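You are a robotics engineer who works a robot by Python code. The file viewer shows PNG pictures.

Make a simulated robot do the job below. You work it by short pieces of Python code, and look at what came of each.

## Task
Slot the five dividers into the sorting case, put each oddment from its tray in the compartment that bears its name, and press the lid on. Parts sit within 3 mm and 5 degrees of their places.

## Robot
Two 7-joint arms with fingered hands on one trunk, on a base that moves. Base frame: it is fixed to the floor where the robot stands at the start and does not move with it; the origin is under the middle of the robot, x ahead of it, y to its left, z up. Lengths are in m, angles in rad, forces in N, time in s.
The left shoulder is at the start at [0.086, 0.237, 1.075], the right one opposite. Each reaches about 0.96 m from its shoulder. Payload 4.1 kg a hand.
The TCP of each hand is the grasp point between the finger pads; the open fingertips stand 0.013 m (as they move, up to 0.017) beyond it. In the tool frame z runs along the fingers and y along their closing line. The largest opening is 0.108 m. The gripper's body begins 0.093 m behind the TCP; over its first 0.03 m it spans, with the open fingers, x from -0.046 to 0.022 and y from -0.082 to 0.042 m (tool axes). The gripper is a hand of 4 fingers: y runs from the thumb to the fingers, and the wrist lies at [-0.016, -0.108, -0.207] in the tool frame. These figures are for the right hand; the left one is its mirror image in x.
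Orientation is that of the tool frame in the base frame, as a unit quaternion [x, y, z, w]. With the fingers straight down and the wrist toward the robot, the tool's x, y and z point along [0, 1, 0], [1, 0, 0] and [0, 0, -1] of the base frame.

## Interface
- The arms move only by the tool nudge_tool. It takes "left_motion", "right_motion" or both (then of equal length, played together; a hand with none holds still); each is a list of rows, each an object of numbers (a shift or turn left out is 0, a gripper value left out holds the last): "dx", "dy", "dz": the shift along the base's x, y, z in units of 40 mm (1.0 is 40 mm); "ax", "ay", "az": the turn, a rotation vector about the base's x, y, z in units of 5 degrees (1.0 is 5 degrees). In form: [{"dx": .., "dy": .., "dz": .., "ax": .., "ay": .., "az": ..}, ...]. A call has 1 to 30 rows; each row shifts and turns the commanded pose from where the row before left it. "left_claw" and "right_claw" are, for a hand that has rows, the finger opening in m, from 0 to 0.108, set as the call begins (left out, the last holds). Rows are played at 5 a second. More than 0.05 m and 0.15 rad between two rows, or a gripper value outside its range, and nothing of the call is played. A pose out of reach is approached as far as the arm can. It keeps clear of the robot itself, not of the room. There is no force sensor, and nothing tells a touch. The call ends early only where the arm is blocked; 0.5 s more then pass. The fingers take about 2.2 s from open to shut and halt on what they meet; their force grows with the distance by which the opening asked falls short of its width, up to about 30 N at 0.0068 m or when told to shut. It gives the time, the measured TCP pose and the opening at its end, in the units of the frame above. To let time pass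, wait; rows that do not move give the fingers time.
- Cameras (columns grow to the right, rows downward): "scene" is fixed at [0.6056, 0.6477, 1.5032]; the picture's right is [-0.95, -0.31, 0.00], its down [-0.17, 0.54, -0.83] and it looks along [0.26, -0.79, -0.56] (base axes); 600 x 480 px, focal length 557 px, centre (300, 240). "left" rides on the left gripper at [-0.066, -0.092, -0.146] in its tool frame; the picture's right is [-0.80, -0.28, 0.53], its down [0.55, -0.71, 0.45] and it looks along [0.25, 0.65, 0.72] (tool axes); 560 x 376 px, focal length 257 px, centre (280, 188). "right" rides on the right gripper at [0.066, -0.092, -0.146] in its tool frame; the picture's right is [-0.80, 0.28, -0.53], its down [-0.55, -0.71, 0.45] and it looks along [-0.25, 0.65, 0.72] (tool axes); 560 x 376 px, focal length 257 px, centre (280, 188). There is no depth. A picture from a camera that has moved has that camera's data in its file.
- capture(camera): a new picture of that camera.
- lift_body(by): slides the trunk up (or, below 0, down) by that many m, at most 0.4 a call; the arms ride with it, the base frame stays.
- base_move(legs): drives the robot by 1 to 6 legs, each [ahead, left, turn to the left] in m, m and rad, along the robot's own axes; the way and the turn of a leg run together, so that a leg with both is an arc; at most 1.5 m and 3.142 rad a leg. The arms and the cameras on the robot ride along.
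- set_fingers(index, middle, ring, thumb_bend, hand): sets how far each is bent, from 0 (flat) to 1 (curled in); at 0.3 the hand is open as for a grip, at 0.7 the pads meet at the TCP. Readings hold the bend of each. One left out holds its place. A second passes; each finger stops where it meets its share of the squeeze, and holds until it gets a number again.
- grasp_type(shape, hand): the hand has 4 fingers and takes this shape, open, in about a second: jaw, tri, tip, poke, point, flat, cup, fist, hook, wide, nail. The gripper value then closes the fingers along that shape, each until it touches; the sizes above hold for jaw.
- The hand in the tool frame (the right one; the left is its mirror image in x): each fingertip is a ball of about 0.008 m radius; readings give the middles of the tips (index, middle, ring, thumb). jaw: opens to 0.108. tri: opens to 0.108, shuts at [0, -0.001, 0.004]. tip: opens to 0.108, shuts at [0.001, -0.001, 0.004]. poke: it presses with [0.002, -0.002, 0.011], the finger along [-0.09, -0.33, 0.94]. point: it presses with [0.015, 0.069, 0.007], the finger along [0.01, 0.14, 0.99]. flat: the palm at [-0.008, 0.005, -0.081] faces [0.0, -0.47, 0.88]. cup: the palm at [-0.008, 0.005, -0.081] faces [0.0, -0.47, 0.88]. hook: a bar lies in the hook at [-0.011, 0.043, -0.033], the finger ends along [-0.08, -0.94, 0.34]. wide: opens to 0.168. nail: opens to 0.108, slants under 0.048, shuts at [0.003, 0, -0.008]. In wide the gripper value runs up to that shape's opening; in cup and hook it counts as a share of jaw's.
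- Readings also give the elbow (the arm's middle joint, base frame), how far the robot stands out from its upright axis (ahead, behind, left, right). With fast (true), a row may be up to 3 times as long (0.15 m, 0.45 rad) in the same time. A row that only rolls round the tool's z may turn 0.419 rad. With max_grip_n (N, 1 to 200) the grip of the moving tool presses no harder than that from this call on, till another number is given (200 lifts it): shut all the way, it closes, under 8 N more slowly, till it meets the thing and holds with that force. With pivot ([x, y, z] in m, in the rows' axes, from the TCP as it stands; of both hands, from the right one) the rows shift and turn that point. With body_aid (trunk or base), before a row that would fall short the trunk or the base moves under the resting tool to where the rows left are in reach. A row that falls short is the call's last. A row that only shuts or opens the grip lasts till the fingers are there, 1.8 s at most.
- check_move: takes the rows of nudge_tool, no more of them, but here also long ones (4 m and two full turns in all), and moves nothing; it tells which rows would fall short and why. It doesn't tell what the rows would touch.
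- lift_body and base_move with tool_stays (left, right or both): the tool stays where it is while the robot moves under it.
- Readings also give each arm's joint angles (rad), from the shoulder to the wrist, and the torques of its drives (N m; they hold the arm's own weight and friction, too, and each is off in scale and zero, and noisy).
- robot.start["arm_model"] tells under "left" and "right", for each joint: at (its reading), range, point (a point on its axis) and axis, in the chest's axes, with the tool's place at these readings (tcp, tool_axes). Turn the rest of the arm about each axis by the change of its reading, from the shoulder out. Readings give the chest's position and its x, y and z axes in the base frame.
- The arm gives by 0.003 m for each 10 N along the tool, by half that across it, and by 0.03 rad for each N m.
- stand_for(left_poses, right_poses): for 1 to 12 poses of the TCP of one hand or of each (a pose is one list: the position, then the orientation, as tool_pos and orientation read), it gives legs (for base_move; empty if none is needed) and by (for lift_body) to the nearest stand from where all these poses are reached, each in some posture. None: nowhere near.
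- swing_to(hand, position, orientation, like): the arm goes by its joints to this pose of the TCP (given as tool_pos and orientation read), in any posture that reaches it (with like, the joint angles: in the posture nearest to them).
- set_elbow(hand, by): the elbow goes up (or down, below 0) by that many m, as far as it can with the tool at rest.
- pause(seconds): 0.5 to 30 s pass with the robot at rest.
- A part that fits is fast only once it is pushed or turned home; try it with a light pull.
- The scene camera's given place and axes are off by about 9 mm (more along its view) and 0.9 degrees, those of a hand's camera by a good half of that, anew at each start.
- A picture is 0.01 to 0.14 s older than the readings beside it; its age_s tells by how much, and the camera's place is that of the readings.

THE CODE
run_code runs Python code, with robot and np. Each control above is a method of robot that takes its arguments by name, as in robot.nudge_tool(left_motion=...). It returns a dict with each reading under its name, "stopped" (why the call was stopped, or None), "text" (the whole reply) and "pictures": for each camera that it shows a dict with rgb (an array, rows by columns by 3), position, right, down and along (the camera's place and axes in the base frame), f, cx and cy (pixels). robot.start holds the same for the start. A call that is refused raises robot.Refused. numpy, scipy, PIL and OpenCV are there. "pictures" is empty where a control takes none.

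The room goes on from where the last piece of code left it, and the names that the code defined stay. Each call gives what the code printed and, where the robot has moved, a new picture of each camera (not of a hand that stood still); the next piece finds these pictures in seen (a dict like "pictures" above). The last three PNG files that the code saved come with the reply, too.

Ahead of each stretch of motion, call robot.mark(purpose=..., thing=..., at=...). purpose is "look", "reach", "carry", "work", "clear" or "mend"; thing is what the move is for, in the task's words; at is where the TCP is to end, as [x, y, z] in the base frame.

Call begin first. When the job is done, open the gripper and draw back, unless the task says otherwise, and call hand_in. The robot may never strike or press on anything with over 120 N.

Request:
begin()

```text
The code runs in /workdir/runs/start0.
t: 0.0
left_tool_pos: [0.6305, 0.2361, 0.9426]
left_orientation: [0.707, 0.707, -0.001, -0.001]
left_grip_width: 0.1077
left_shape: jaw
left_bend: [0.3, 0.3, 0.3, 0.3]
left_fingertips: [[-0.0094, 0.0617, 0.0033], [0.0108, 0.0623, 0.0046], [0.0278, 0.0619, -0.0001], [0.0068, -0.0613, 0.0027]]
left_joint angles: [0.808, 0.635, -0.295, 2.15, 0.661, -2.016, 0.806]
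left_joint torques: [21.12, 9.08, 6.19, 2.52, -1.06, 0.58, 0.09]
left_elbow: [0.3706, 0.4158, 0.8882]
right_tool_pos: [0.6019, -0.2746, 1.0038]
right_orientation: [0.706, 0.708, -0.001, -0.001]
right_grip_width: 0.1078
right_shape: jaw
right_bend: [0.3, 0.3, 0.3, 0.3]
right_fingertips: [[0.0091, 0.0612, 0.004], [-0.0102, 0.0615, 0.0037], [-0.0281, 0.0624, -0.0002], [-0.0066, -0.0617, 0.0015]]
right_joint angles: [1.031, 1.213, -0.593, 2.248, 1.145, -1.648, 1.121]
right_joint torques: [18.11, 11.0, 8.94, -0.92, -1.58, 0.23, 0.02]
right_elbow: [0.3161, -0.546, 1.0621]
trunk travel left (down, up): [-0.575, 0.365]
robot x, y, heading: [0.0034, 0.0026, 0.003]
stands out: [0.711, 0.289, 0.497, 0.622]
chest position: [0.0047, -0.0008, 1.0684]
chest axes: [[1.0, 0.0, -0.0041], [0.0, 1.0, 0.0005], [0.0041, -0.0005, 1.0]]
at 0 s; pictures: scene, right, left
```

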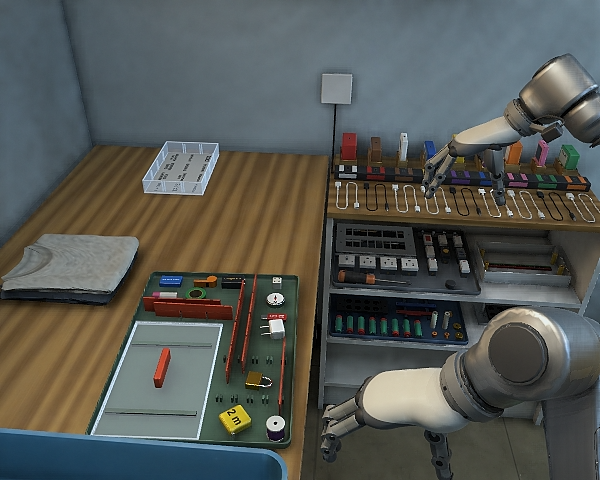

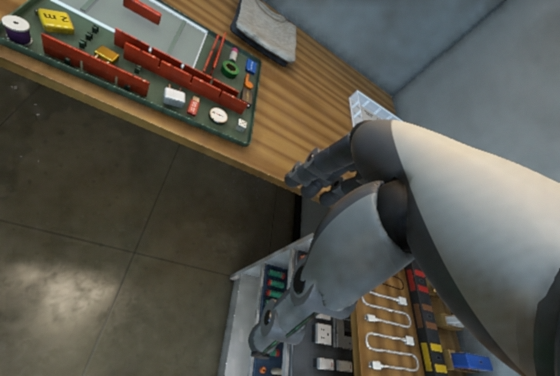

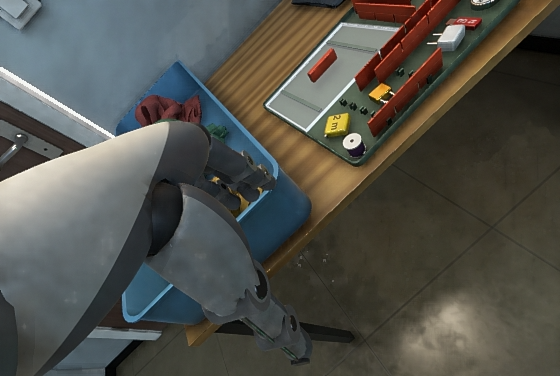

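```python
import numpy as np, cv2
from PIL import Image
from scipy.spatial.transform import Rotation as R
np.set_printoptions(precision=4, suppress=True)
S=robot.start
print(S.keys())
print(S['text'] if 'text' in S else '')
for k,v in S['pictures'].items():
    print(k,{a:(b if a!='rgb' else b.shape) for a,b in v.items()})
print(S['arm_model'])
def crop(p,x0,y0,x1,y1,s,name,grid=False):
    im=p['rgb'] if isinstance(p,dict) else p
    c=cv2.resize(np.ascontiguousarray(im[y0:y1,x0:x1]),None,fx=s,fy=s,interpolation=cv2.INTER_CUBIC)
    if grid:
        st=grid
        for x in range((x0+st-1)//st*st,x1,st):
            X=int((x-x0+0.5)*s); cv2.line(c,(X,0),(X,8),(255,255,0),1); cv2.putText(c,str(x),(X-10,20),cv2.FONT_HERSHEY_SIMPLEX,0.35,(255,255,0),1)
        for y in range((y0+st-1)//st*st,y1,st):
            Y=int((y-y0+0.5)*s); cv2.line(c,(0,Y),(8,Y),(255,255,0),1); cv2.putText(c,str(y),(10,Y+4),cv2.FONT_HERSHEY_SIMPLEX,0.35,(255,255,0),1)
    Image.fromarray(c).save(name)
    return c
P0=S['pictures']
crop(P0['scene'],80,260,310,460,5,'a.png',10)
crop(P0['scene'],130,130,230,205,10,'b.png',10)
crop(P0['right'],0,0,280,160,4,'c.png',20)
```

```text
dict_keys(['stopped', 'text', 't', 'left_tool_pos', 'left_orientation', 'left_grip_width', 'left_shape', 'left_bend', 'left_fingertips', 'left_joint angles', 'left_joint torques', 'left_elbow', 'right_tool_pos', 'right_orientation', 'right_grip_width', 'right_shape', 'right_bend', 'right_fingertips', 'right_joint angles', 'right_joint torques', 'right_elbow', 'trunk travel left (down, up)', 'robot x, y, heading', 'stands out', 'chest position', 'chest axes', 'pictures', 'arm_model'])
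t: 0.0
left_tool_pos: [0.6305, 0.2361, 0.9426]
left_orientation: [0.707, 0.707, -0.001, -0.001]
left_grip_width: 0.1077
left_shape: jaw
left_bend: [0.3, 0.3, 0.3, 0.3]
left_fingertips: [[-0.0094, 0.0617, 0.0033], [0.0108, 0.0623, 0.0046], [0.0278, 0.0619, -0.0001], [0.0068, -0.0613, 0.0027]]
left_joint angles: [0.808, 0.635, -0.295, 2.15, 0.661, -2.016, 0.806]
left_joint torques: [21.12, 9.08, 6.19, 2.52, -1.06, 0.58, 0.09]
left_elbow: [0.3706, 0.4158, 0.8882]
right_tool_pos: [0.6019, -0.2746, 1.0038]
right_orientation: [0.706, 0.708, -0.001, -0.001]
right_grip_width: 0.1078
right_shape: jaw
right_bend: [0.3, 0.3, 0.3, 0.3]
right_fingertips: [[0.0091, 0.0612, 0.004], [-0.0102, 0.0615, 0.0037], [-0.0281, 0.0624, -0.0002], [-0.0066, -0.0617, 0.0015]]
right_joint angles: [1.031, 1.213, -0.593, 2.248, 1.145, -1.648, 1.121]
right_joint torques: [18.11, 11.0, 8.94, -0.92, -1.58, 0.23, 0.02]
right_elbow: [0.3161, -0.546, 1.0621]
trunk travel left (down, up): [-0.575, 0.365]
robot x, y, heading: [0.0034, 0.0026, 0.003]
stands out: [0.711, 0.289, 0.497, 0.622]
chest position: [0.0047, -0.0008, 1.0684]
chest axes: [[1.0, 0.0, -0.0041], [0.0, 1.0, 0.0005], [0.0041, -0.0005, 1.0]]
scene {'position': array([0.6056, 0.6477, 1.5032]), 'right': array([-0.9509, -0.3094,  0.    ]), 'down': array([-0.1742,  0.5354, -0.8264]), 'along': array([ 0.2557, -0.7859, -0.563 ]), 'f': 556.6, 'cx': 300.0, 'cy': 240.0, 'age_s': 0.022, 'rgb': (480, 600, 3)}
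right {'position': array([ 0.5094, -0.2083,  1.149 ]), 'right': array([ 0.284, -0.797,  0.533]), 'down': array([-0.7061, -0.55  , -0.446 ]), 'along': array([ 0.6487, -0.2497, -0.7189]), 'f': 256.8, 'cx': 280.0, 'cy': 188.0, 'age_s': 0.022, 'rgb': (376, 560, 3)}
left {'position': array([0.5377, 0.1698, 1.0883]), 'right': array([-0.2841, -0.7979, -0.5316]), 'down': array([-0.7073,  0.5487, -0.4456]), 'along': array([ 0.6473,  0.2494, -0.7203]), 'f': 256.8, 'cx': 280.0, 'cy': 188.0, 'age_s': 0.043, 'rgb': (376, 560, 3)}
{'left': {'at': [0.80791, 0.63495, -0.29531, 2.1499, 0.66078, -2.01638, 0.80721], 'range': [[-1.15192, 2.96706], [-0.40143, 2.56563], [-2.56563, 2.56563], [0.03491, 2.51327], [-2.86234, 2.86234], [-2.00713, 2.00713], [-3.00197, 3.00197]], 'point': [[0.0656, 0.1661, 0.0005], [0.0813, 0.2378, 0.0069], [0.16, 0.2959, -0.0532], [0.3665, 0.4176, -0.1772], [0.4219, 0.3545, -0.1059], [0.512, 0.2533, 0.0846], [0.5454, 0.2533, 0.0409]], 'axis': [[0.0012, -0.9555, -0.2951], [0.6882, -0.2133, 0.6934], [-0.6848, -0.5066, 0.5238], [0.0289, -0.7371, -0.6751], [-0.2347, 0.6515, -0.7214], [-0.5735, -0.692, -0.4384], [-0.6072, -0.0003, 0.7946]], 'slides': [False, False, False, False, False, False, False], 'tcp': [0.6216, 0.2371, -0.1216], 'tool_axes': [[-0.0007, 1.0, -0.0002], [1.0, 0.0007, 0.0067], [0.0067, -0.0002, -1.0]]}, 'right': {'at': [1.03149, 1.21318, -0.59359, 2.24868, 1.14459, -1.64742, 1.1205], 'range': [[-1.15192, 2.96706], [-0.40143, 2.56563], [-2.56563, 2.56563], [0.03491, 2.51327], [-2.86234, 2.86234], [-2.00713, 2.00713], [-3.00197, 3.00197]], 'point': [[0.0656, -0.1652, 0.0006], [0.0843, -0.2356, 0.0109], [0.1445, -0.3331, 0.0036], [0.3105, -0.5458, -0.0019], [0.3707, -0.4625, 0.0379], [0.4841, -0.2891, 0.1462], [0.5175, -0.2892, 0.1025]], 'axis': [[-0.0012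, -0.9552, 0.296], [-0.5101, -0.254, -0.8218], [0.5247, -0.8489, -0.0634], [-0.2795, -0.2421, 0.9291], [0.2973, 0.8983, 0.3236], [0.7157, -0.4339, 0.5472], [0.6073, -0.0001, -0.7945]], 'slides': [False, False, False, False, False, False, False], 'tcp': [0.5937, -0.273, -0.06], 'tool_axes': [[-0.001, 1.0, -0.0009], [1.0, 0.001, 0.0069], [0.0069, -0.0009, -1.0]]}}
at 0 s; pictures: a.png, b.png, c.png
```

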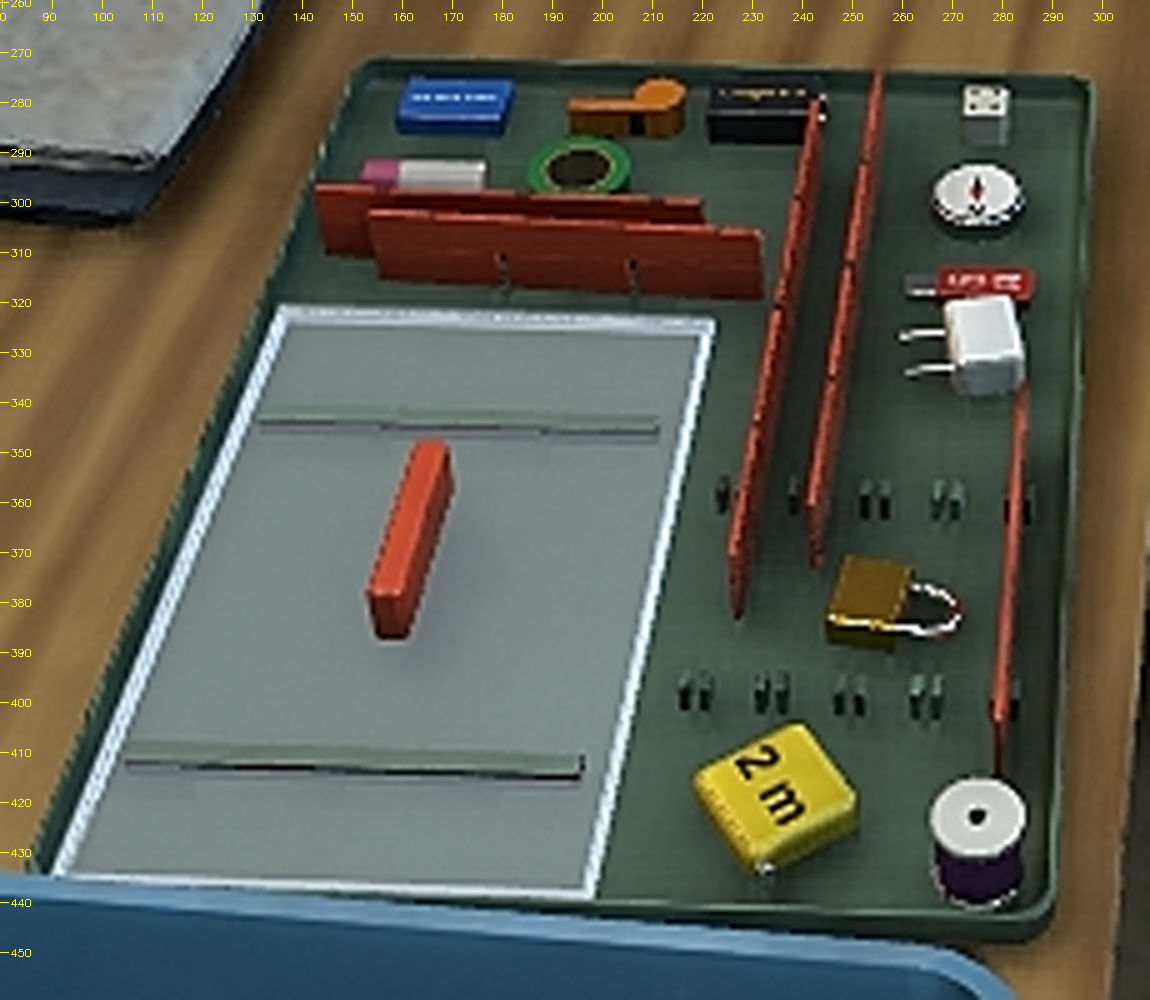

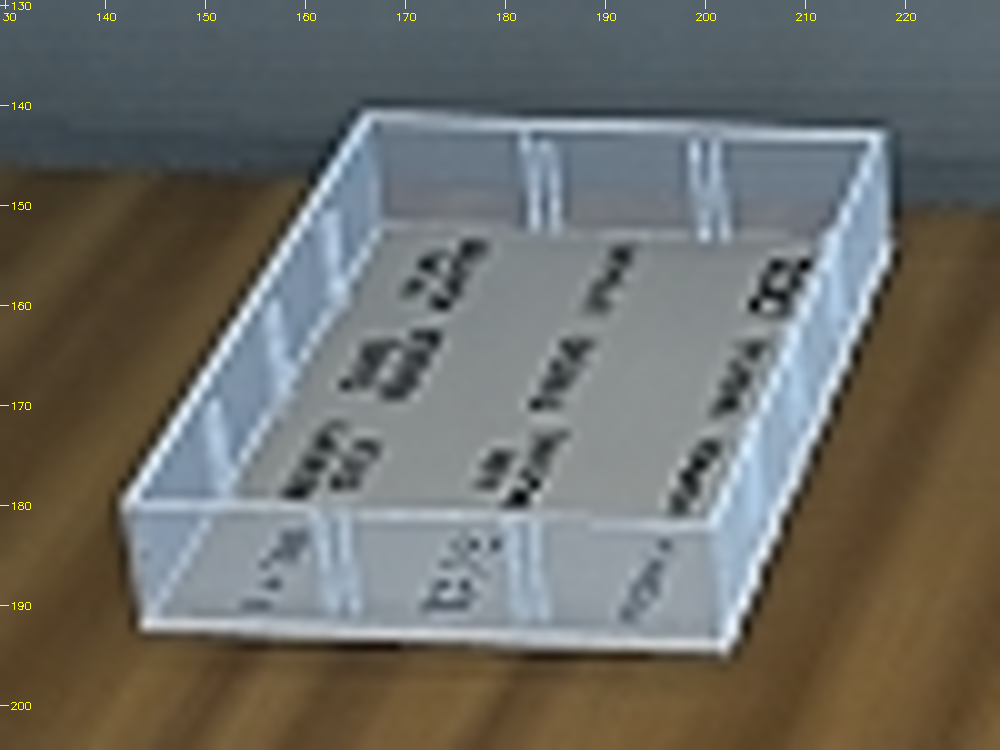

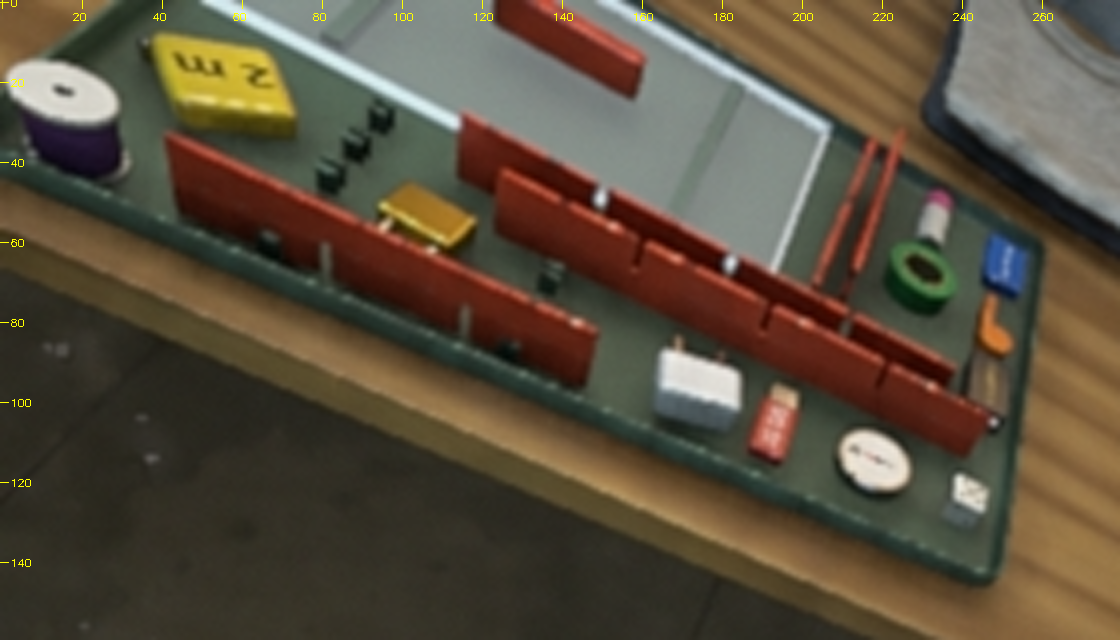

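```python
def ray(p,u,v):
    d=np.array(p['along'])+(u-p['cx'])/p['f']*np.array(p['right'])+(v-p['cy'])/p['f']*np.array(p['down'])
    return np.array(p['position']),d/np.linalg.norm(d)
def onz(p,u,v,z):
    o,d=ray(p,u,v); return o+d*(z-o[2])/d[2]
def proj(p,X):
    X=np.asarray(X,float)-p['position']
    return np.stack([p['cx']+p['f']*(X@p['right'])/(X@p['along']),p['cy']+p['f']*(X@p['down'])/(X@p['along'])],-1)
def tri(*obs):
    A=np.zeros((3,3));b=np.zeros(3)
    for p,u,v in obs:
        o,d=ray(p,u,v);M=np.eye(3)-np.outer(d,d);A+=M;b+=M@o
    X=np.linalg.solve(A,b)
    return X,[np.round(proj(p,X)-[u,v],1) for p,u,v in obs]
crop(P0['left'],260,0,520,180,4,'a.png',20)
crop(P0['right'],320,70,420,140,8,'b.png',10)
sc,l0,r0=P0['scene'],P0['left'],P0['right']
print(tri((sc,275,423),(r0,15.5,22),(l0,352,141)))
print(tri((sc,275,297),(r0,217.5,114)))
print(tri((sc,276.5,279),(r0,242,122)))
```

```text
(array([0.8115, 0.1378, 0.7836]), [array([0.4, 2.3]), array([-0.9, -0.1]), array([ 0.5, -2.9])])
(array([ 0.9187, -0.1556,  0.7756]), [array([0.6, 0.9]), array([ 0.9, -0.7])])
(array([ 0.9334, -0.2036,  0.7831]), [array([0.3, 0.5]), array([ 0.5, -0.4])])
at 0 s; pictures: a.png, b.png
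```

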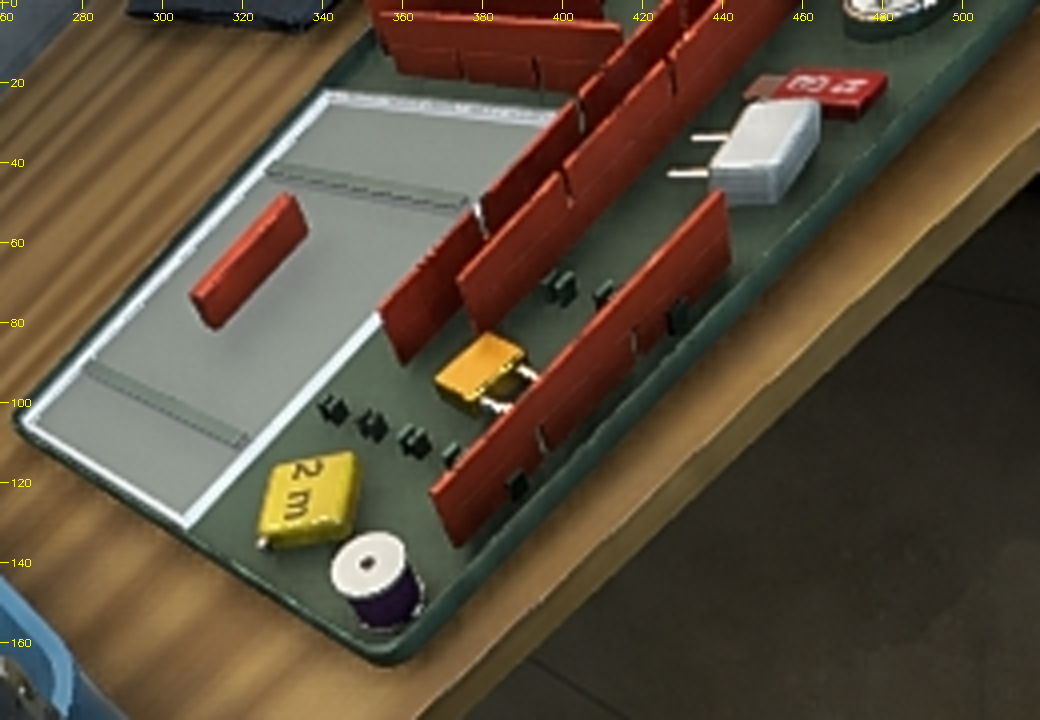

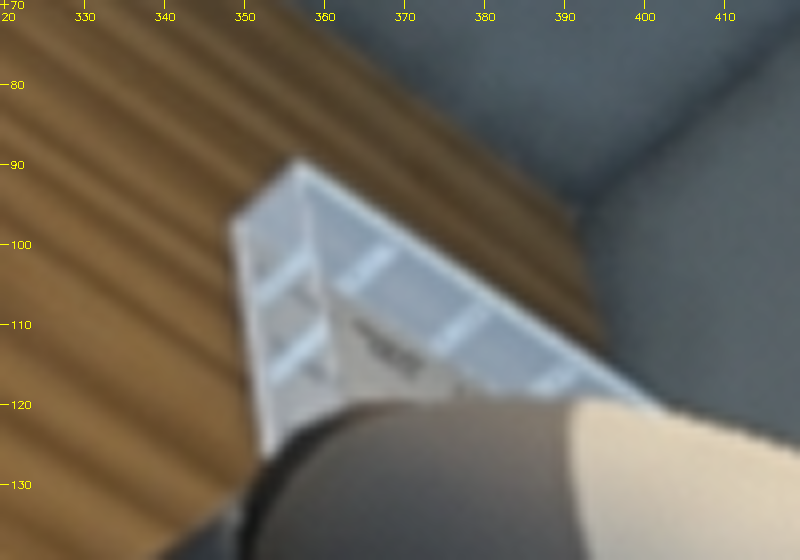

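```python
def topmap(p,z,x0,x1,y0,y1,res=0.001,name=None,step=0.05):
    # picture: up = +x, left = +y
    xs=np.arange(x1,x0,-res); ys=np.arange(y1,y0,-res)
    X,Y=np.meshgrid(xs,ys,indexing='ij')
    uv=proj(p,np.stack([X,Y,np.full_like(X,z)],-1)).astype(np.float32)
    im=cv2.remap(p['rgb'],uv[...,0],uv[...,1],cv2.INTER_CUBIC)
    for x in np.arange(np.ceil(x0/step)*step,x1,step):
        r=int(round((x1-x)/res)); cv2.line(im,(0,r),(10,r),(255,255,0),1); cv2.putText(im,'%.2f'%x,(12,r+4),0,0.35,(255,255,0),1)
    for y in np.arange(np.ceil(y0/step)*step,y1,step):
        c=int(round((y1-y)/res)); cv2.line(im,(c,0),(c,10),(255,255,0),1); cv2.putText(im,'%.2f'%y,(c-14,22),0,0.35,(255,255,0),1)
    if name: Image.fromarray(im).save(name)
    return im
topmap(sc,0.75,0.2,1.9,-1.3,0.4,0.0016,'a.png',0.1)
print(tri((sc,142,179.3),(r0,348.5,97.5)),tri((sc,143.5,192.3),(r0,356.5,90)))
print(tri((sc,142,179.3),(r0,356.5,90)),tri((sc,143.5,192.3),(r0,348.5,97.5)))
for uv in [(143.5,192.3),(202.5,194.8),(218.8,154)]: print(onz(sc,*uv,0.75))
for uv in [(142,179.3),(201,181.8),(217.8,142.8),(166.3,141)]: print(onz(sc,*uv,0.79))
for uv in [(327,157),(300,478),(98,146)]: print('table',onz(sc,*uv,0.75))
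```

```text
(array([ 1.4028, -0.4606,  0.7861]), [array([1.7, 8.1]), array([ 5.8, -3.4])]) (array([ 1.3972, -0.4495,  0.7921]), [array([-0.5, -4.6]), array([-3.4,  1.6])])
(array([ 1.4006, -0.4563,  0.8074]), [array([0.3, 1.9]), array([ 1.4, -0.7])]) (array([ 1.403 , -0.4562,  0.7684]), [array([0.3, 1.7]), array([ 1.2, -0.7])])
[ 1.4289 -0.4921  0.75  ]
[ 1.2685 -0.5297  0.75  ]
[ 1.3346 -0.7771  0.75  ]
[ 1.427  -0.4932  0.79  ]
[ 1.2686 -0.5298  0.79  ]
[ 1.3322 -0.7725  0.79  ]
[ 1.4887 -0.7355  0.79  ]
table [ 1.009  -0.8608  0.75  ]
table [0.7545 0.1899 0.75  ]
table [ 1.7266 -0.7113  0.75  ]
at 0 s; pictures: a.png
```

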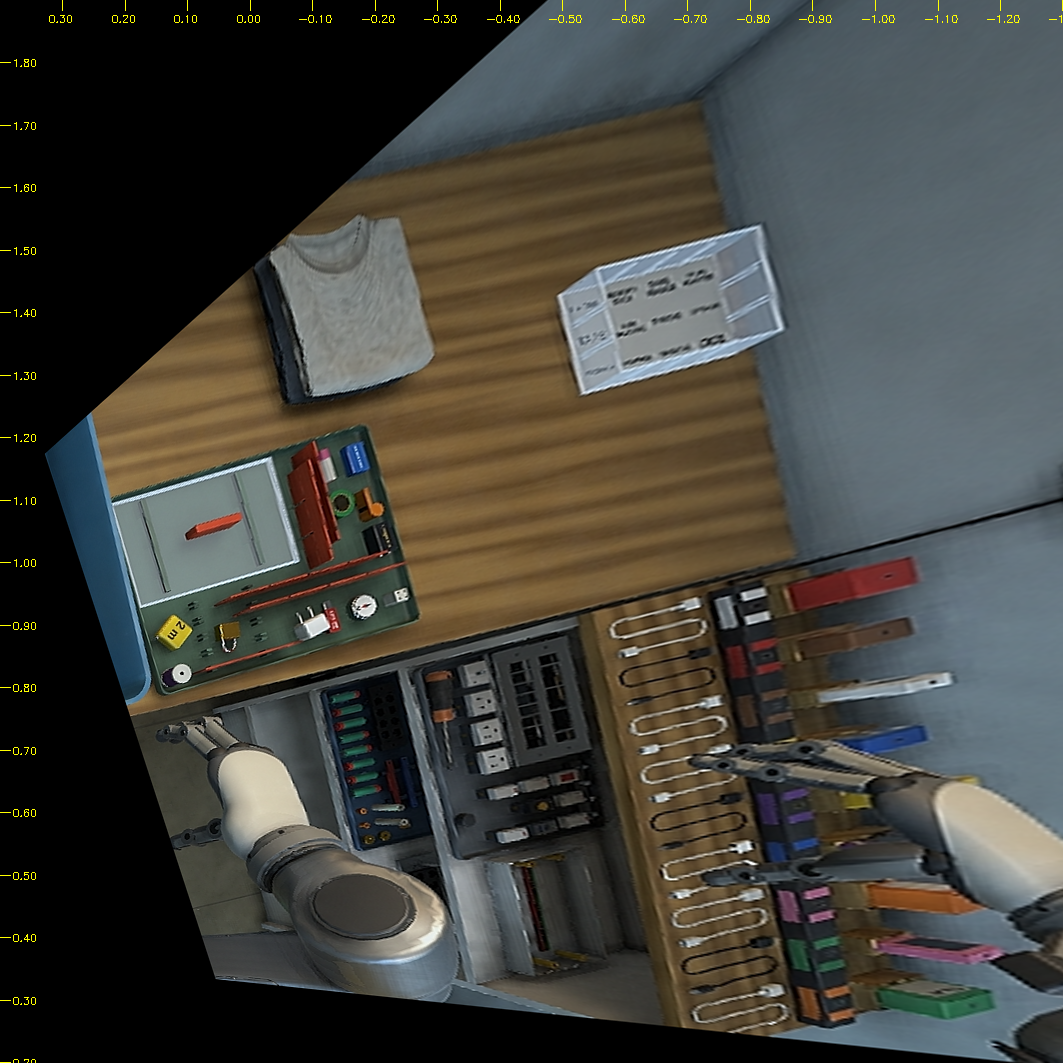

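```python
crop(sc,300,100,600,480,3,'a.png',20)
crop(r0,200,200,520,376,3,'b.png',20)
AM=S['arm_model']
def fk(q,hand='right',pts=False):
    m=AM[hand]; Rm=np.eye(3); t=np.zeros(3); P=[];A=[]
    for i in range(7):
        p=Rm@np.array(m['point'][i])+t; a=Rm@np.array(m['axis'][i]); a/=np.linalg.norm(a)
        P.append(p);A.append(a)
        Ri=R.from_rotvec(a*(q[i]-m['at'][i])).as_matrix()
        Rm=Ri@Rm; t=Ri@(t-p)+p
    T=Rm@np.array(m['tcp'])+t; Ro=Rm@np.array(m['tool_axes']).T
    return (T,Ro,np.array(P),np.array(A)) if pts else (T,Ro)
print(fk(AM['right']['at'],pts=True))
```

```text
(array([ 0.5937, -0.273 , -0.06  ]), array([[-0.001 ,  1.    ,  0.0069],
       [ 1.    ,  0.001 , -0.0009],
       [-0.0009,  0.0069, -1.    ]]), array([[ 0.0656, -0.1652,  0.0006],
       [ 0.0843, -0.2356,  0.0109],
       [ 0.1445, -0.3331,  0.0036],
       [ 0.3105, -0.5458, -0.0019],
       [ 0.3707, -0.4625,  0.0379],
       [ 0.4841, -0.2891,  0.1462],
       [ 0.5175, -0.2892,  0.1025]]), array([[-0.0012, -0.9552,  0.296 ],
       [-0.5101, -0.254 , -0.8218],
       [ 0.5247, -0.8489, -0.0634],
       [-0.2795, -0.2421,  0.9291],
       [ 0.2973,  0.8983,  0.3236],
       [ 0.7157, -0.4339,  0.5472],
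       [ 0.6073, -0.0001, -0.7945]]))
at 0 s; pictures: a.png, b.png
```

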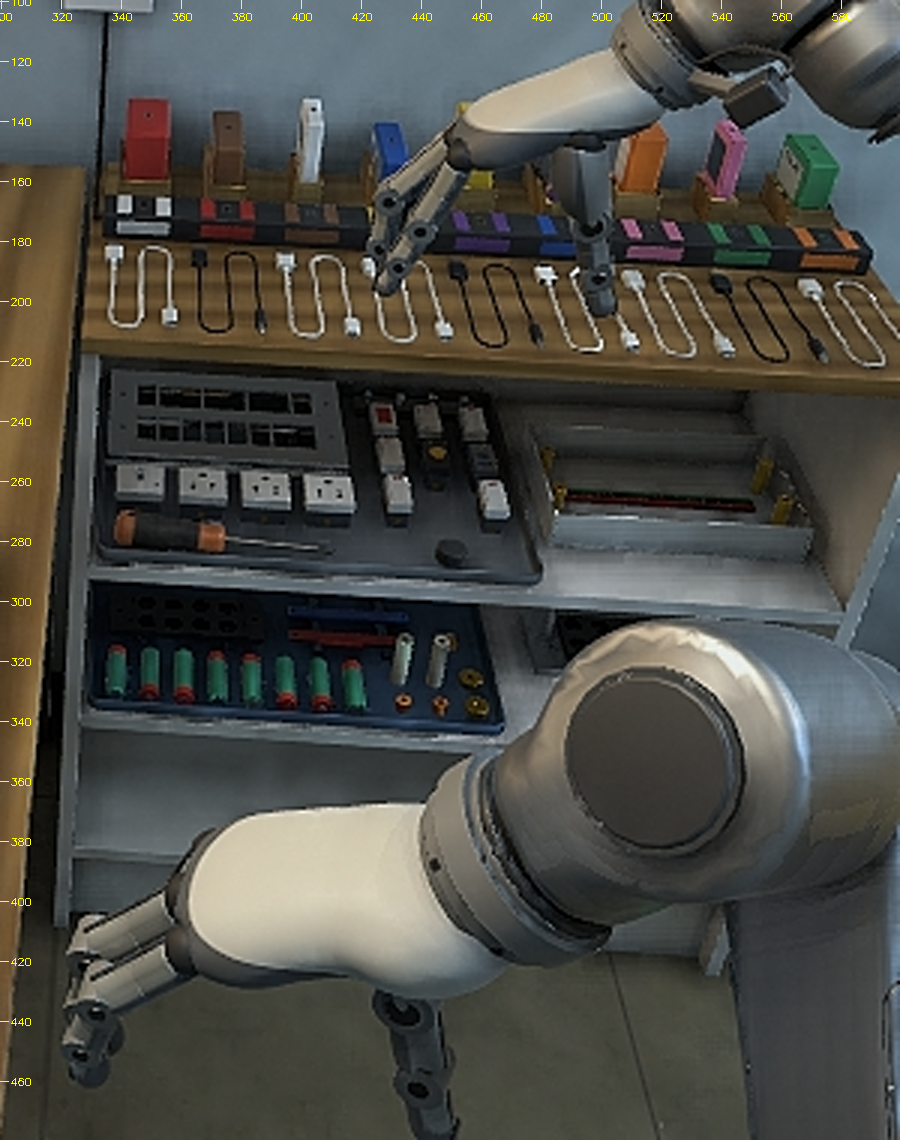

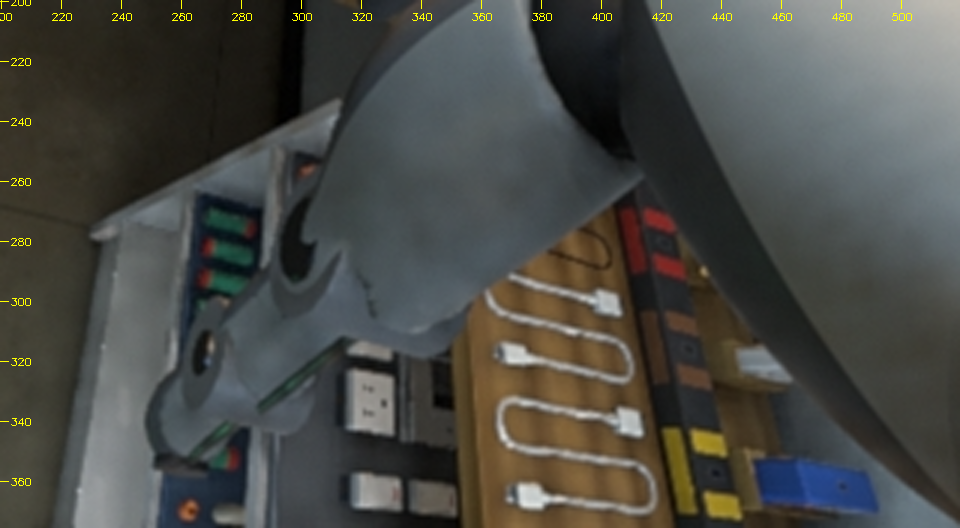

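```python
TH=np.radians(13.5)
U=np.array([np.cos(TH),np.sin(TH),0]);V=np.array([-np.sin(TH),np.cos(TH),0]);Z=np.array([0,0,1.])
def uvz(X): X=np.asarray(X); return np.stack([X@U,X@V,X[...,2]],-1)
def W(u,v,z): return u*U+v*V+z*Z
print('shelf foot',uvz(onz(sc,320,408,0)),uvz(onz(sc,537,425,0)),uvz(onz(r0,230,279,0)))
a=tri((sc,406,188),(r0,402,301));print(a,uvz(a[0]))
a=tri((sc,417,208),(r0,370,317));print(a,uvz(a[0]))
for z in (0.7,0.75,0.8): print(z,uvz(onz(sc,327,213,z)),uvz(onz(sc,599,226,z)))
print('table',uvz(onz(sc,327,157,.75)),uvz(onz(sc,300,478,.75)),uvz(onz(r0,0,57,.75)),uvz(onz(r0,280,181,.75)),uvz(onz(l0,362,180,.75)),uvz(onz(l0,520,31,.75)))
for n,uv,z in [('case',(142,179.3),.79),('case',(201,181.8),.79),('case',(217.8,142.8),.79),('case',(166.3,141),.79),('spool',(275,423),.785),('handle',(161,363),.79),('eraser',(170,279),.765),('die',(276.5,279),.77),
   ('L1a',(255.5,273.5),.79),('L1b',(241.8,361),.79),('L2a',(242.5,279.5),.79),('L2b',(226.5,370),.79),('S1',(283.5,338),.79),('S1',(279,403),.79),('S2',(153.5,301.5),.79),('S2',(231.5,306),.79),('S3',(143,297),.79),('S3',(220,300),.79)]:
    print(n,uvz(onz(sc,*uv,z)))
print('bin',uvz(onz(sc,268,451,.95)),uvz(onz(sc,0,436,.95)))
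a=tri((sc,270,453),(l0,277,175));print(a,uvz(a[0]))
```

```text
shelf foot [ 0.7696 -0.7277  0.    ] [ 0.0688 -0.7155  0.    ] [ 0.7585 -0.745   0.    ]
(array([ 0.7387, -0.6331,  0.8165]), [array([-0.8, -3.2]), array([-4.2,  1.4])]) [ 0.5705 -0.7881  0.8165]
(array([ 0.7009, -0.6029,  0.775 ]), [array([-0.6, -1.2]), array([-1.4,  0.9])]) [ 0.5407 -0.7499  0.775 ]
0.7 [ 0.7692 -0.8248  0.7   ] [ 0.045  -0.8157  0.7   ]
0.75 [ 0.7674 -0.743   0.75  ] [ 0.0883 -0.7345  0.75  ]
0.8 [ 0.7656 -0.6613  0.8   ] [ 0.1315 -0.6533  0.8   ]
table [ 0.7802 -1.0725  0.75  ] [0.778  0.0085 0.75  ] [ 0.7778 -0.0567  0.75  ] [ 0.7824 -0.5383  0.75  ] [ 0.7777 -0.021   0.75  ] [ 0.7765 -0.3181  0.75  ]
case [ 1.2724 -0.8127  0.79  ]
case [ 1.1099 -0.8113  0.79  ]
case [ 1.1151 -1.0621  0.79  ]
case [ 1.2758 -1.0627  0.79  ]
spool [ 0.8221 -0.0586  0.785 ]
handle [ 1.0311 -0.1621  0.79  ]
eraser [ 1.0907 -0.4224  0.765 ]
die [ 0.8631 -0.4341  0.77  ]
L1a [ 0.9056 -0.4239  0.79  ]
L1b [ 0.8935 -0.1777  0.79  ]
L2a [ 0.9294 -0.4017  0.79  ]
L2b [ 0.9159 -0.1553  0.79  ]
S1 [ 0.8275 -0.2391  0.79  ]
S1 [ 0.8196 -0.0932  0.79  ]
S2 [ 1.0917 -0.3194  0.79  ]
S2 [ 0.9371 -0.3182  0.79  ]
S3 [ 1.1165 -0.3311  0.79  ]
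S3 [ 0.9628 -0.3341  0.79  ]
bin [0.8068 0.1055 0.95  ] [1.1202 0.1103 0.95  ]
(array([0.7739, 0.2428, 0.8609]), [array([3.3, 6.2]), array([-0.4, -6.7])]) [0.8092 0.0554 0.8609]
at 0 s; pictures: none, as the robot has not moved
```

```python
from scipy.optimize import least_squares
R0=np.array([[0,1,0],[1,0,0],[0,0,-1.]]).T
def Rz(a): return R.from_rotvec([0,0,a]).as_matrix()
def Rt(yaw,pitch=0,roll=0):
    # yaw in deg relative to table; pitch about tool x, roll about tool y (deg)
    return Rz(TH+np.radians(yaw))@R0@R.from_rotvec([np.radians(pitch),0,0]).as_matrix()@R.from_rotvec([0,np.radians(roll),0]).as_matrix()
RG=np.array(AM['right']['range'])
def ik(T,Ro,q0,hand='right',iters=60):
    q=np.array(q0,float); mid=RG.mean(1); hw=(RG[:,1]-RG[:,0])/2
    for it in range(iters):
        t,r,P,A=fk(q,hand,True)
        e=np.r_[T-t,R.from_matrix(Ro@r.T).as_rotvec()*0.3]
        J=np.vstack([np.cross(A,t-P).T,A.T*0.3])
        Jp=J.T@np.linalg.inv(J@J.T+1e-4*np.eye(6))
        g=-((q-mid)/hw)**5/hw*0.3
        dq=Jp@e+(np.eye(7)-Jp@J)@g*(it<iters-8)
        n=np.abs(dq).max()
        if n>0.4: dq*=0.4/n
        q=np.clip(q+dq,RG[:,0],RG[:,1])
    t,r,P,A=fk(q,hand,True)
    err=np.linalg.norm(np.r_[T-t,R.from_matrix(Ro@r.T).as_rotvec()*0.3])
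    return q,err,np.minimum(q-RG[:,0],RG[:,1]-q),P
poses={'L pick':(0.9,-0.3,0.78,0),'L put':(1.22,-0.937,0.79,0),'L put hi':(1.22,-0.937,0.86,0),'S pick':(1.04,-0.333,0.78,-90),'S put':(1.193,-1.0,0.84,-90),'S1':(0.823,-0.166,0.78,0),'spool':(0.82,-0.06,0.77,0),'lid':(1.03,-0.16,0.78,0),'far':(1.25,-1.03,0.77,-45),'far90':(1.25,-1.03,0.77,-90),'die':(0.86,-0.434,0.765,0),'die90':(0.86,-0.434,0.765,-90),'chg90':(0.85,-0.27,0.765,-90),'chg+90':(0.85,-0.27,0.765,90)}
def evalstand(u0,v0,h,cz,verbose=True):
    Rb=Rz(TH+np.radians(h)); c=W(u0,v0,cz); out=[]
    for n,(u,v,z,yw) in poses.items():
        q,err,mg,P=ik(Rb.T@(W(u,v,z)-c),Rb.T@Rt(yw),AM['right']['at'],iters=40)
        out.append('%s:%s%.2f(j%d)'%(n,'X' if err>0.002 else '',mg.min(),mg.argmin()+1))
        if verbose: print(n,q.round(2),round(err,4),mg.min().round(2),'elbow',uvz(Rb@P[3]+c).round(2))
    return ' '.join(out)
import time;t0=time.time()
for st in [(0.40,-0.35,0,1.2),(0.40,-0.35,0,1.3),(0.40,-0.35,-20,1.2),(0.44,-0.39,0,1.2),(0.44,-0.39,-13,1.2),(0.44,-0.39,0,1.1)]:
    print(st,evalstand(*st,verbose=False))
print(time.time()-t0)
def quat(Rm): return R.from_matrix(Rm).as_quat().tolist()
pl=[list(map(float,W(u,v,z)))+quat(Rt(yw)) for n,(u,v,z,yw) in list(poses.items())[:12]]
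print(robot.stand_for(right_poses=pl))
```

```text
(0.4, -0.35, 0, 1.2) L pick:0.34(j6) L put:X0.00(j4) L put hi:X0.07(j4) S pick:0.12(j6) S put:X0.05(j4) S1:0.25(j6) spool:0.16(j2) lid:0.42(j2) far:X0.04(j4) far90:X0.03(j4) die:0.30(j4) die90:X0.00(j6) chg90:X0.00(j6) chg+90:0.54(j4)
(0.4, -0.35, 0, 1.3) L pick:0.53(j6) L put:X0.11(j4) L put hi:X0.01(j4) S pick:0.18(j2) S put:X0.10(j4) S1:0.37(j2) spool:0.08(j2) lid:0.29(j2) far:X0.29(j4) far90:X0.08(j4) die:0.57(j4) die90:X0.00(j6) chg90:X0.00(j6) chg+90:0.77(j4)
(0.4, -0.35, -20, 1.2) L pick:0.46(j2) L put:X0.63(j4) L put hi:X0.61(j4) S pick:X0.00(j2) S put:X0.00(j4) S1:0.13(j2) spool:X0.00(j2) lid:X0.00(j2) far:X0.15(j4) far90:X0.00(j4) die:0.51(j6) die90:X0.00(j6) chg90:X0.00(j7) chg+90:0.56(j2)
(0.44, -0.39, 0, 1.2) L pick:0.25(j6) L put:0.80(j4) L put hi:0.97(j4) S pick:0.03(j7) S put:0.41(j4) S1:0.23(j6) spool:0.03(j2) lid:0.34(j2) far:X0.01(j4) far90:X0.07(j4) die:0.26(j6) die90:X0.00(j6) chg90:X0.00(j6) chg+90:0.52(j4)
(0.44, -0.39, -13, 1.2) L pick:0.38(j6) L put:X0.61(j4) L put hi:0.33(j4) S pick:X0.00(j2) S put:X0.02(j4) S1:0.11(j2) spool:X0.00(j2) lid:0.05(j2) far:X0.01(j4) far90:X0.01(j4) die:0.35(j6) die90:X0.00(j6) chg90:X0.00(j6) chg+90:0.61(j2)
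(0.44, -0.39, 0, 1.1) L pick:0.28(j6) L put:1.02(j4) L put hi:0.99(j6) S pick:X0.00(j7) S put:0.46(j6) S1:0.35(j6) spool:0.10(j2) lid:0.43(j2) far:X0.23(j4) far90:X0.01(j4) die:0.03(j4) die90:X0.00(j7) chg90:X0.00(j7) chg+90:0.35(j4)
1.3882529735565186
{'stopped': None, 'text': 'legs: [[0.6, -0.225, 0.0], [0.0, 0.0, 0.524]]\nby: 0.1', 'legs': [[0.6, -0.225, 0.0], [0.0, 0.0, 0.524]], 'by': 0.1, 'pictures': {}}
at 0 s; pictures: scene
```

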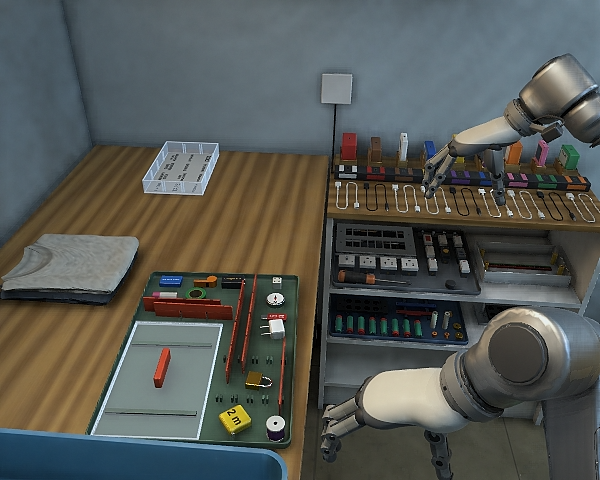

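```python
MP=np.array(AM['right']['point']);MA=np.array(AM['right']['axis']);MA/=np.linalg.norm(MA,axis=1)[:,None];MQ=np.array(AM['right']['at'])
def rod(a,t):
    K=np.array([[0,-a[2],a[1]],[a[2],0,-a[0]],[-a[1],a[0],0]]); return np.eye(3)+np.sin(t)*K+(1-np.cos(t))*K@K
def fk(q,hand='right',pts=False):
    m=AM[hand]; Rm=np.eye(3); t=np.zeros(3); P=[];A=[]
    for i in range(7):
        p=Rm@np.array(m['point'][i])+t; a=Rm@np.array(m['axis'][i]); a/=np.linalg.norm(a)
        P.append(p);A.append(a)
        Ri=rod(a,q[i]-m['at'][i])
        Rm=Ri@Rm; t=Ri@(t-p)+p
    T=Rm@np.array(m['tcp'])+t; Ro=Rm@np.array(m['tool_axes']).T
    return (T,Ro,np.array(P),np.array(A)) if pts else (T,Ro)
def ik2(T,Ro,q0,hand='right',w=0.003):
    mid=RG.mean(1); hw=(RG[:,1]-RG[:,0])/2
    def f(q):
        t,r=fk(q,hand); return np.r_[t-T,0.3*R.from_matrix(r@Ro.T).as_rotvec(),w*((q-mid)/hw)**5]
    def J(q):
        t,r,P,A=fk(q,hand,True); return np.vstack([np.cross(A,t-P).T,0.3*A.T,np.diag(w*5*((q-mid)/hw)**4/hw)])
    s=least_squares(f,np.clip(q0,RG[:,0]+1e-3,RG[:,1]-1e-3),J,bounds=(RG[:,0],RG[:,1]),max_nfev=40)
    q=s.x; t,r,P,A=fk(q,hand,True)
    return q,np.linalg.norm(s.fun[:6]),np.minimum(q-RG[:,0],RG[:,1]-q),P
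def evalstand(u0,v0,h,cz,verbose=True,poses=poses):
    Rb=Rz(TH+np.radians(h)); c=W(u0,v0,cz); out=[]
    for n,(u,v,z,yw) in poses.items():
        q,err,mg,P=ik2(Rb.T@(W(u,v,z)-c),Rb.T@Rt(yw),AM['right']['at'])
        out.append('%s:%s'%(n,'X%.3f'%err if err>0.002 else '%.2f(j%d)'%(mg.min(),mg.argmin()+1)))
        if verbose: print(n,q.round(2),round(err,4),mg.min().round(2),'elbow',uvz(Rb@P[3]+c).round(2))
    return ' '.join(out)
for st in [(0.44,-0.39,0,1.2),(0.44,-0.39,15,1.2),(0.48,-0.39,0,1.2),(0.48,-0.39,15,1.2),(0.48,-0.39,15,1.28),(0.48,-0.39,30,1.2),(0.53,-0.36,16,1.17),(0.53,-0.39,16,1.28),(0.53,-0.39,0,1.28)]:
    print(st,evalstand(*st,verbose=False))
```

```text
(0.44, -0.39, 0, 1.2) L pick:0.41(j6) L put:0.79(j4) L put hi:0.97(j4) S pick:0.00(j7) S put:0.50(j4) S1:0.29(j2) spool:0.03(j2) lid:0.35(j2) far:X0.028 far90:X0.063 die:0.30(j6) die90:X0.098 chg90:X0.086 chg+90:0.52(j4)
(0.44, -0.39, 15, 1.2) L pick:0.31(j6) L put:1.07(j4) L put hi:1.18(j6) S pick:X0.028 S put:0.61(j6) S1:0.30(j6) spool:0.28(j2) lid:0.56(j6) far:0.47(j4) far90:X0.031 die:0.19(j4) die90:X0.120 chg90:X0.132 chg+90:0.34(j4)
(0.48, -0.39, 0, 1.2) L pick:0.35(j6) L put:1.07(j4) L put hi:1.12(j6) S pick:X0.011 S put:0.60(j6) S1:0.24(j2) spool:0.00(j2) lid:0.37(j2) far:0.43(j4) far90:X0.034 die:0.25(j6) die90:X0.118 chg90:X0.109 chg+90:0.43(j4)
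(0.48, -0.39, 15, 1.2) L pick:0.18(j6) L put:1.21(j4) L put hi:1.09(j4) S pick:X0.055 S put:0.55(j6) S1:0.26(j6) spool:0.23(j2) lid:0.51(j6) far:0.87(j4) far90:X0.003 die:0.17(j4) die90:X0.136 chg90:X0.155 chg+90:0.28(j4)
(0.48, -0.39, 15, 1.28) L pick:0.27(j6) L put:1.07(j4) L put hi:1.23(j4) S pick:0.00(j6) S put:0.68(j6) S1:0.24(j6) spool:0.19(j2) lid:0.54(j6) far:0.47(j4) far90:X0.028 die:0.35(j4) die90:X0.096 chg90:X0.049 chg+90:0.46(j4)
(0.48, -0.39, 30, 1.2) L pick:0.10(j4) L put:0.88(j2) L put hi:0.70(j2) S pick:X0.086 S put:0.74(j6) S1:0.14(j7) spool:0.28(j6) lid:0.43(j6) far:1.02(j4) far90:0.69(j4) die:0.06(j4) die90:X0.138 chg90:X0.176 chg+90:0.16(j4)
(0.53, -0.36, 16, 1.17) L pick:0.04(j4) L put:0.98(j2) L put hi:0.82(j2) S pick:X0.099 S put:0.63(j6) S1:0.10(j7) spool:0.23(j2) lid:0.43(j6) far:1.13(j2) far90:0.80(j6) die:0.03(j4) die90:X0.155 chg90:X0.196 chg+90:0.10(j4)
(0.53, -0.39, 16, 1.28) L pick:0.26(j6) L put:1.18(j4) L put hi:1.02(j4) S pick:X0.055 S put:0.64(j6) S1:0.16(j6) spool:0.15(j2) lid:0.45(j6) far:0.91(j4) far90:0.54(j4) die:0.32(j4) die90:X0.107 chg90:X0.051 chg+90:0.39(j4)
(0.53, -0.39, 0, 1.28) L pick:0.32(j6) L put:1.12(j4) L put hi:1.18(j4) S pick:X0.016 S put:0.61(j6) S1:0.17(j6) spool:X0.019 lid:0.29(j2) far:0.59(j4) far90:X0.023 die:0.42(j4) die90:X0.098 chg90:X0.055 chg+90:0.53(j4)
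at 0 s; pictures: none, as the robot has not moved
```

```python
def enh(im,g=2.0):
    f=im.astype(float); lo,hi=np.percentile(f,1),np.percentile(f,99); return np.clip((f-lo)/(hi-lo)*255,0,255).astype(np.uint8)
a=crop(sc,40,0,140,170,5,'a.png',10); Image.fromarray(enh(a)).save('a.png')
a=crop(r0,360,0,540,130,5,'b.png',10); Image.fromarray(enh(a)).save('b.png')
for uv in [(66,0),(80,75),(92,140)]:
    o,d=ray(sc,*uv); o,d=uvz(o),uvz(d); print([ (v,(o+d*(v-o[1])/d[1]).round(3)) for v in (-1.075,-1.1,-1.15)])
for uv in [(507,0),(450,48),(394,94)]:
    o,d=ray(r0,*uv); o,d=uvz(o),uvz(d); print([ (v,(o+d*(v-o[1])/d[1]).round(3)) for v in (-1.075,-1.1,-1.15)])
print(uvz(onz(sc,98,146,.75)),uvz(onz(r0,391,96,.75)),uvz(onz(r0,293,240,0)),uvz(onz(r0,300,200,0)))
```

```text
[(-1.075, array([ 1.502, -1.075,  1.19 ])), (-1.1, array([ 1.514, -1.1  ,  1.185])), (-1.15, array([ 1.539, -1.15 ,  1.175]))]
[(-1.075, array([ 1.51 , -1.075,  0.985])), (-1.1, array([ 1.522, -1.1  ,  0.977])), (-1.15, array([ 1.547, -1.15 ,  0.96 ]))]
[(-1.075, array([ 1.518, -1.075,  0.779])), (-1.1, array([ 1.531, -1.1  ,  0.768])), (-1.15, array([ 1.556, -1.15 ,  0.745]))]
[(-1.075, array([ 1.532, -1.075,  1.217])), (-1.1, array([ 1.568, -1.1  ,  1.22 ])), (-1.15, array([ 1.64 , -1.15 ,  1.224]))]
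[(-1.075, array([ 1.529, -1.075,  1.025])), (-1.1, array([ 1.565, -1.1  ,  1.021])), (-1.15, array([ 1.637, -1.15 ,  1.013]))]
[(-1.075, array([ 1.532, -1.075,  0.769])), (-1.1, array([ 1.568, -1.1  ,  0.756])), (-1.15, array([ 1.64 , -1.15 ,  0.731]))]
[ 1.5129 -1.0948  0.75  ] [ 1.5432 -1.0805  0.75  ] [ 1.0519 -1.0731  0.    ] [ 1.3377 -1.1065  0.    ]
at 0 s; pictures: a.png, b.png
```

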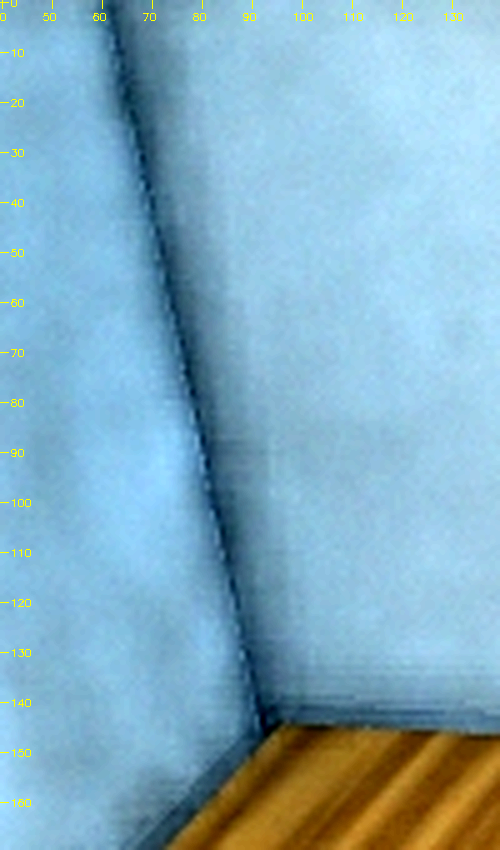

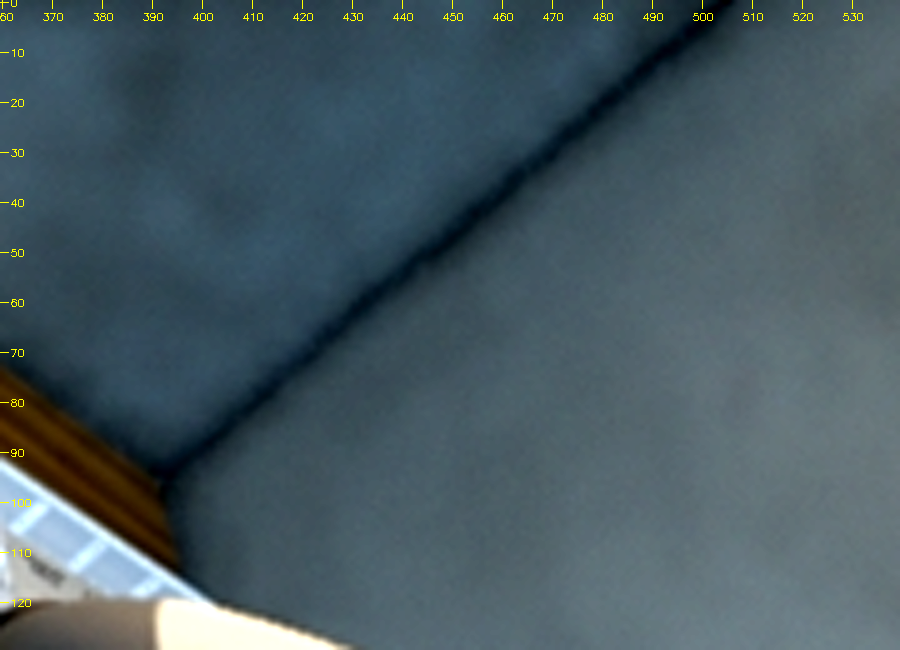

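```python
def PP(u,v,z,yw,p=0,r=0): return list(map(float,W(u,v,z)))+quat(Rt(yw,p,r))
def sf(pl):
    r=robot.stand_for(right_poses=pl)
    if not r.get('legs'): print(r['text']); return
    x=np.zeros(2);h=0
    for a,l,t in r['legs']:
        x=x+np.array([[np.cos(h),-np.sin(h)],[np.sin(h),np.cos(h)]])@[a,l];h+=t
    print(r['legs'],r['by'],uvz(np.r_[x,0]).round(3),np.degrees(h-TH).round(1))
need=[PP(0.9,-0.3,0.78,0),PP(1.22,-0.937,0.79,0),PP(1.04,-0.333,0.78,90),PP(1.193,-1.0,0.84,-90),PP(1.193,-1.0,0.785,-90),PP(0.82,-0.06,0.77,20),PP(1.03,-0.16,0.78,0),PP(1.25,-1.03,0.77,-60),PP(0.86,-0.434,0.765,0)]
sf(need)
sf([PP(1.25,-1.03,0.77,-90)])
sf([PP(1.193,-1.0,0.785,-90)])
sf([PP(1.35,-1.03,0.77,-90)])
sf([PP(1.45,-1.0,0.8,0)])
```

```text
[[0.675, -0.225, 0.0], [0.0, 0.0, 0.524]] 0.2 [ 0.604 -0.376  0.   ] 16.5
[[0.825, -0.15, 0.0]] 0.0 [ 0.767 -0.338  0.   ] -13.5
[[0.75, -0.15, 0.0]] 0.0 [ 0.694 -0.321  0.   ] -13.5
[[0.825, -0.225, 0.0], [0.0, 0.0, 0.262]] 0.0 [ 0.75  -0.411  0.   ] 1.5
[[0.825, -0.225, 0.0], [0.0, 0.0, 0.524]] 0.0 [ 0.75  -0.411  0.   ] 16.5
at 0 s; pictures: scene
```

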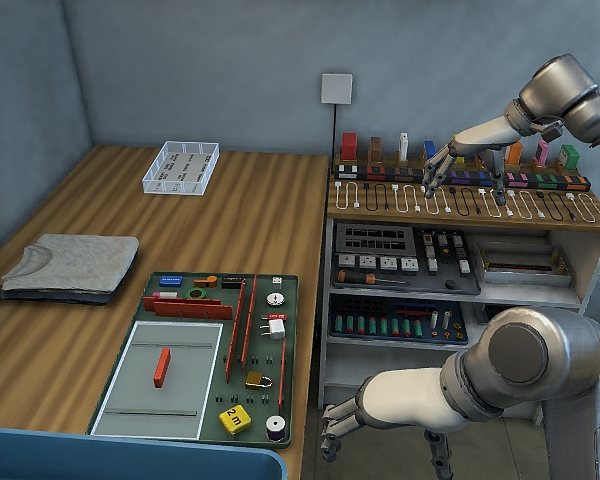

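```python
ST={'r':robot.start}
def upd(r):
    if 'right_tool_pos' in r: ST['r']=r
    if r.get('stopped'): print('STOPPED:',r['stopped'])
    return r
def pose(hand='right',r=None):
    r=r or ST['r']; return np.array(r[hand+'_tool_pos']),R.from_quat(r[hand+'_orientation']).as_matrix()
def row(dp,dr):
    dp=np.asarray(dp)/0.04; dr=np.degrees(dr)/5
    return dict(dx=float(dp[0]),dy=float(dp[1]),dz=float(dp[2]),ax=float(dr[0]),ay=float(dr[1]),az=float(dr[2]))
print('table left end',uvz(onz(l0,188,343,.75)),'wall/floor',uvz(onz(l0,140,362,0)),uvz(onz(l0,110,376,0)),'leg',uvz(onz(l0,352,337,0)))
rows=[row([-0.036,0.012,-0.026],[0,0,np.radians(2.0)])]*10
print(robot.check_move(left_motion=rows)['text'])
```

```text
table left end [0.7808 0.3645 0.75  ] wall/floor [1.3954 1.4536 0.    ] [1.4776 1.7201 0.    ] leg [0.7875 0.327  0.    ]
left hand would fall short: row 4, 5, 6, 7, 8, 9, 10 (row 4: joint 4, 6 at its end (1 is at the shoulder); short by 0.032 m and 0.017 rad; another posture of the arm reaches the last pose; with body_aid the robot looks for a place from which the rows are in reach)
left fingertips at the last pose, as now bent (base frame): [[0.329, 0.369, 0.678], [0.323, 0.387, 0.678], [0.317, 0.404, 0.682], [0.209, 0.342, 0.68]]
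at 0 s; pictures: scene
```

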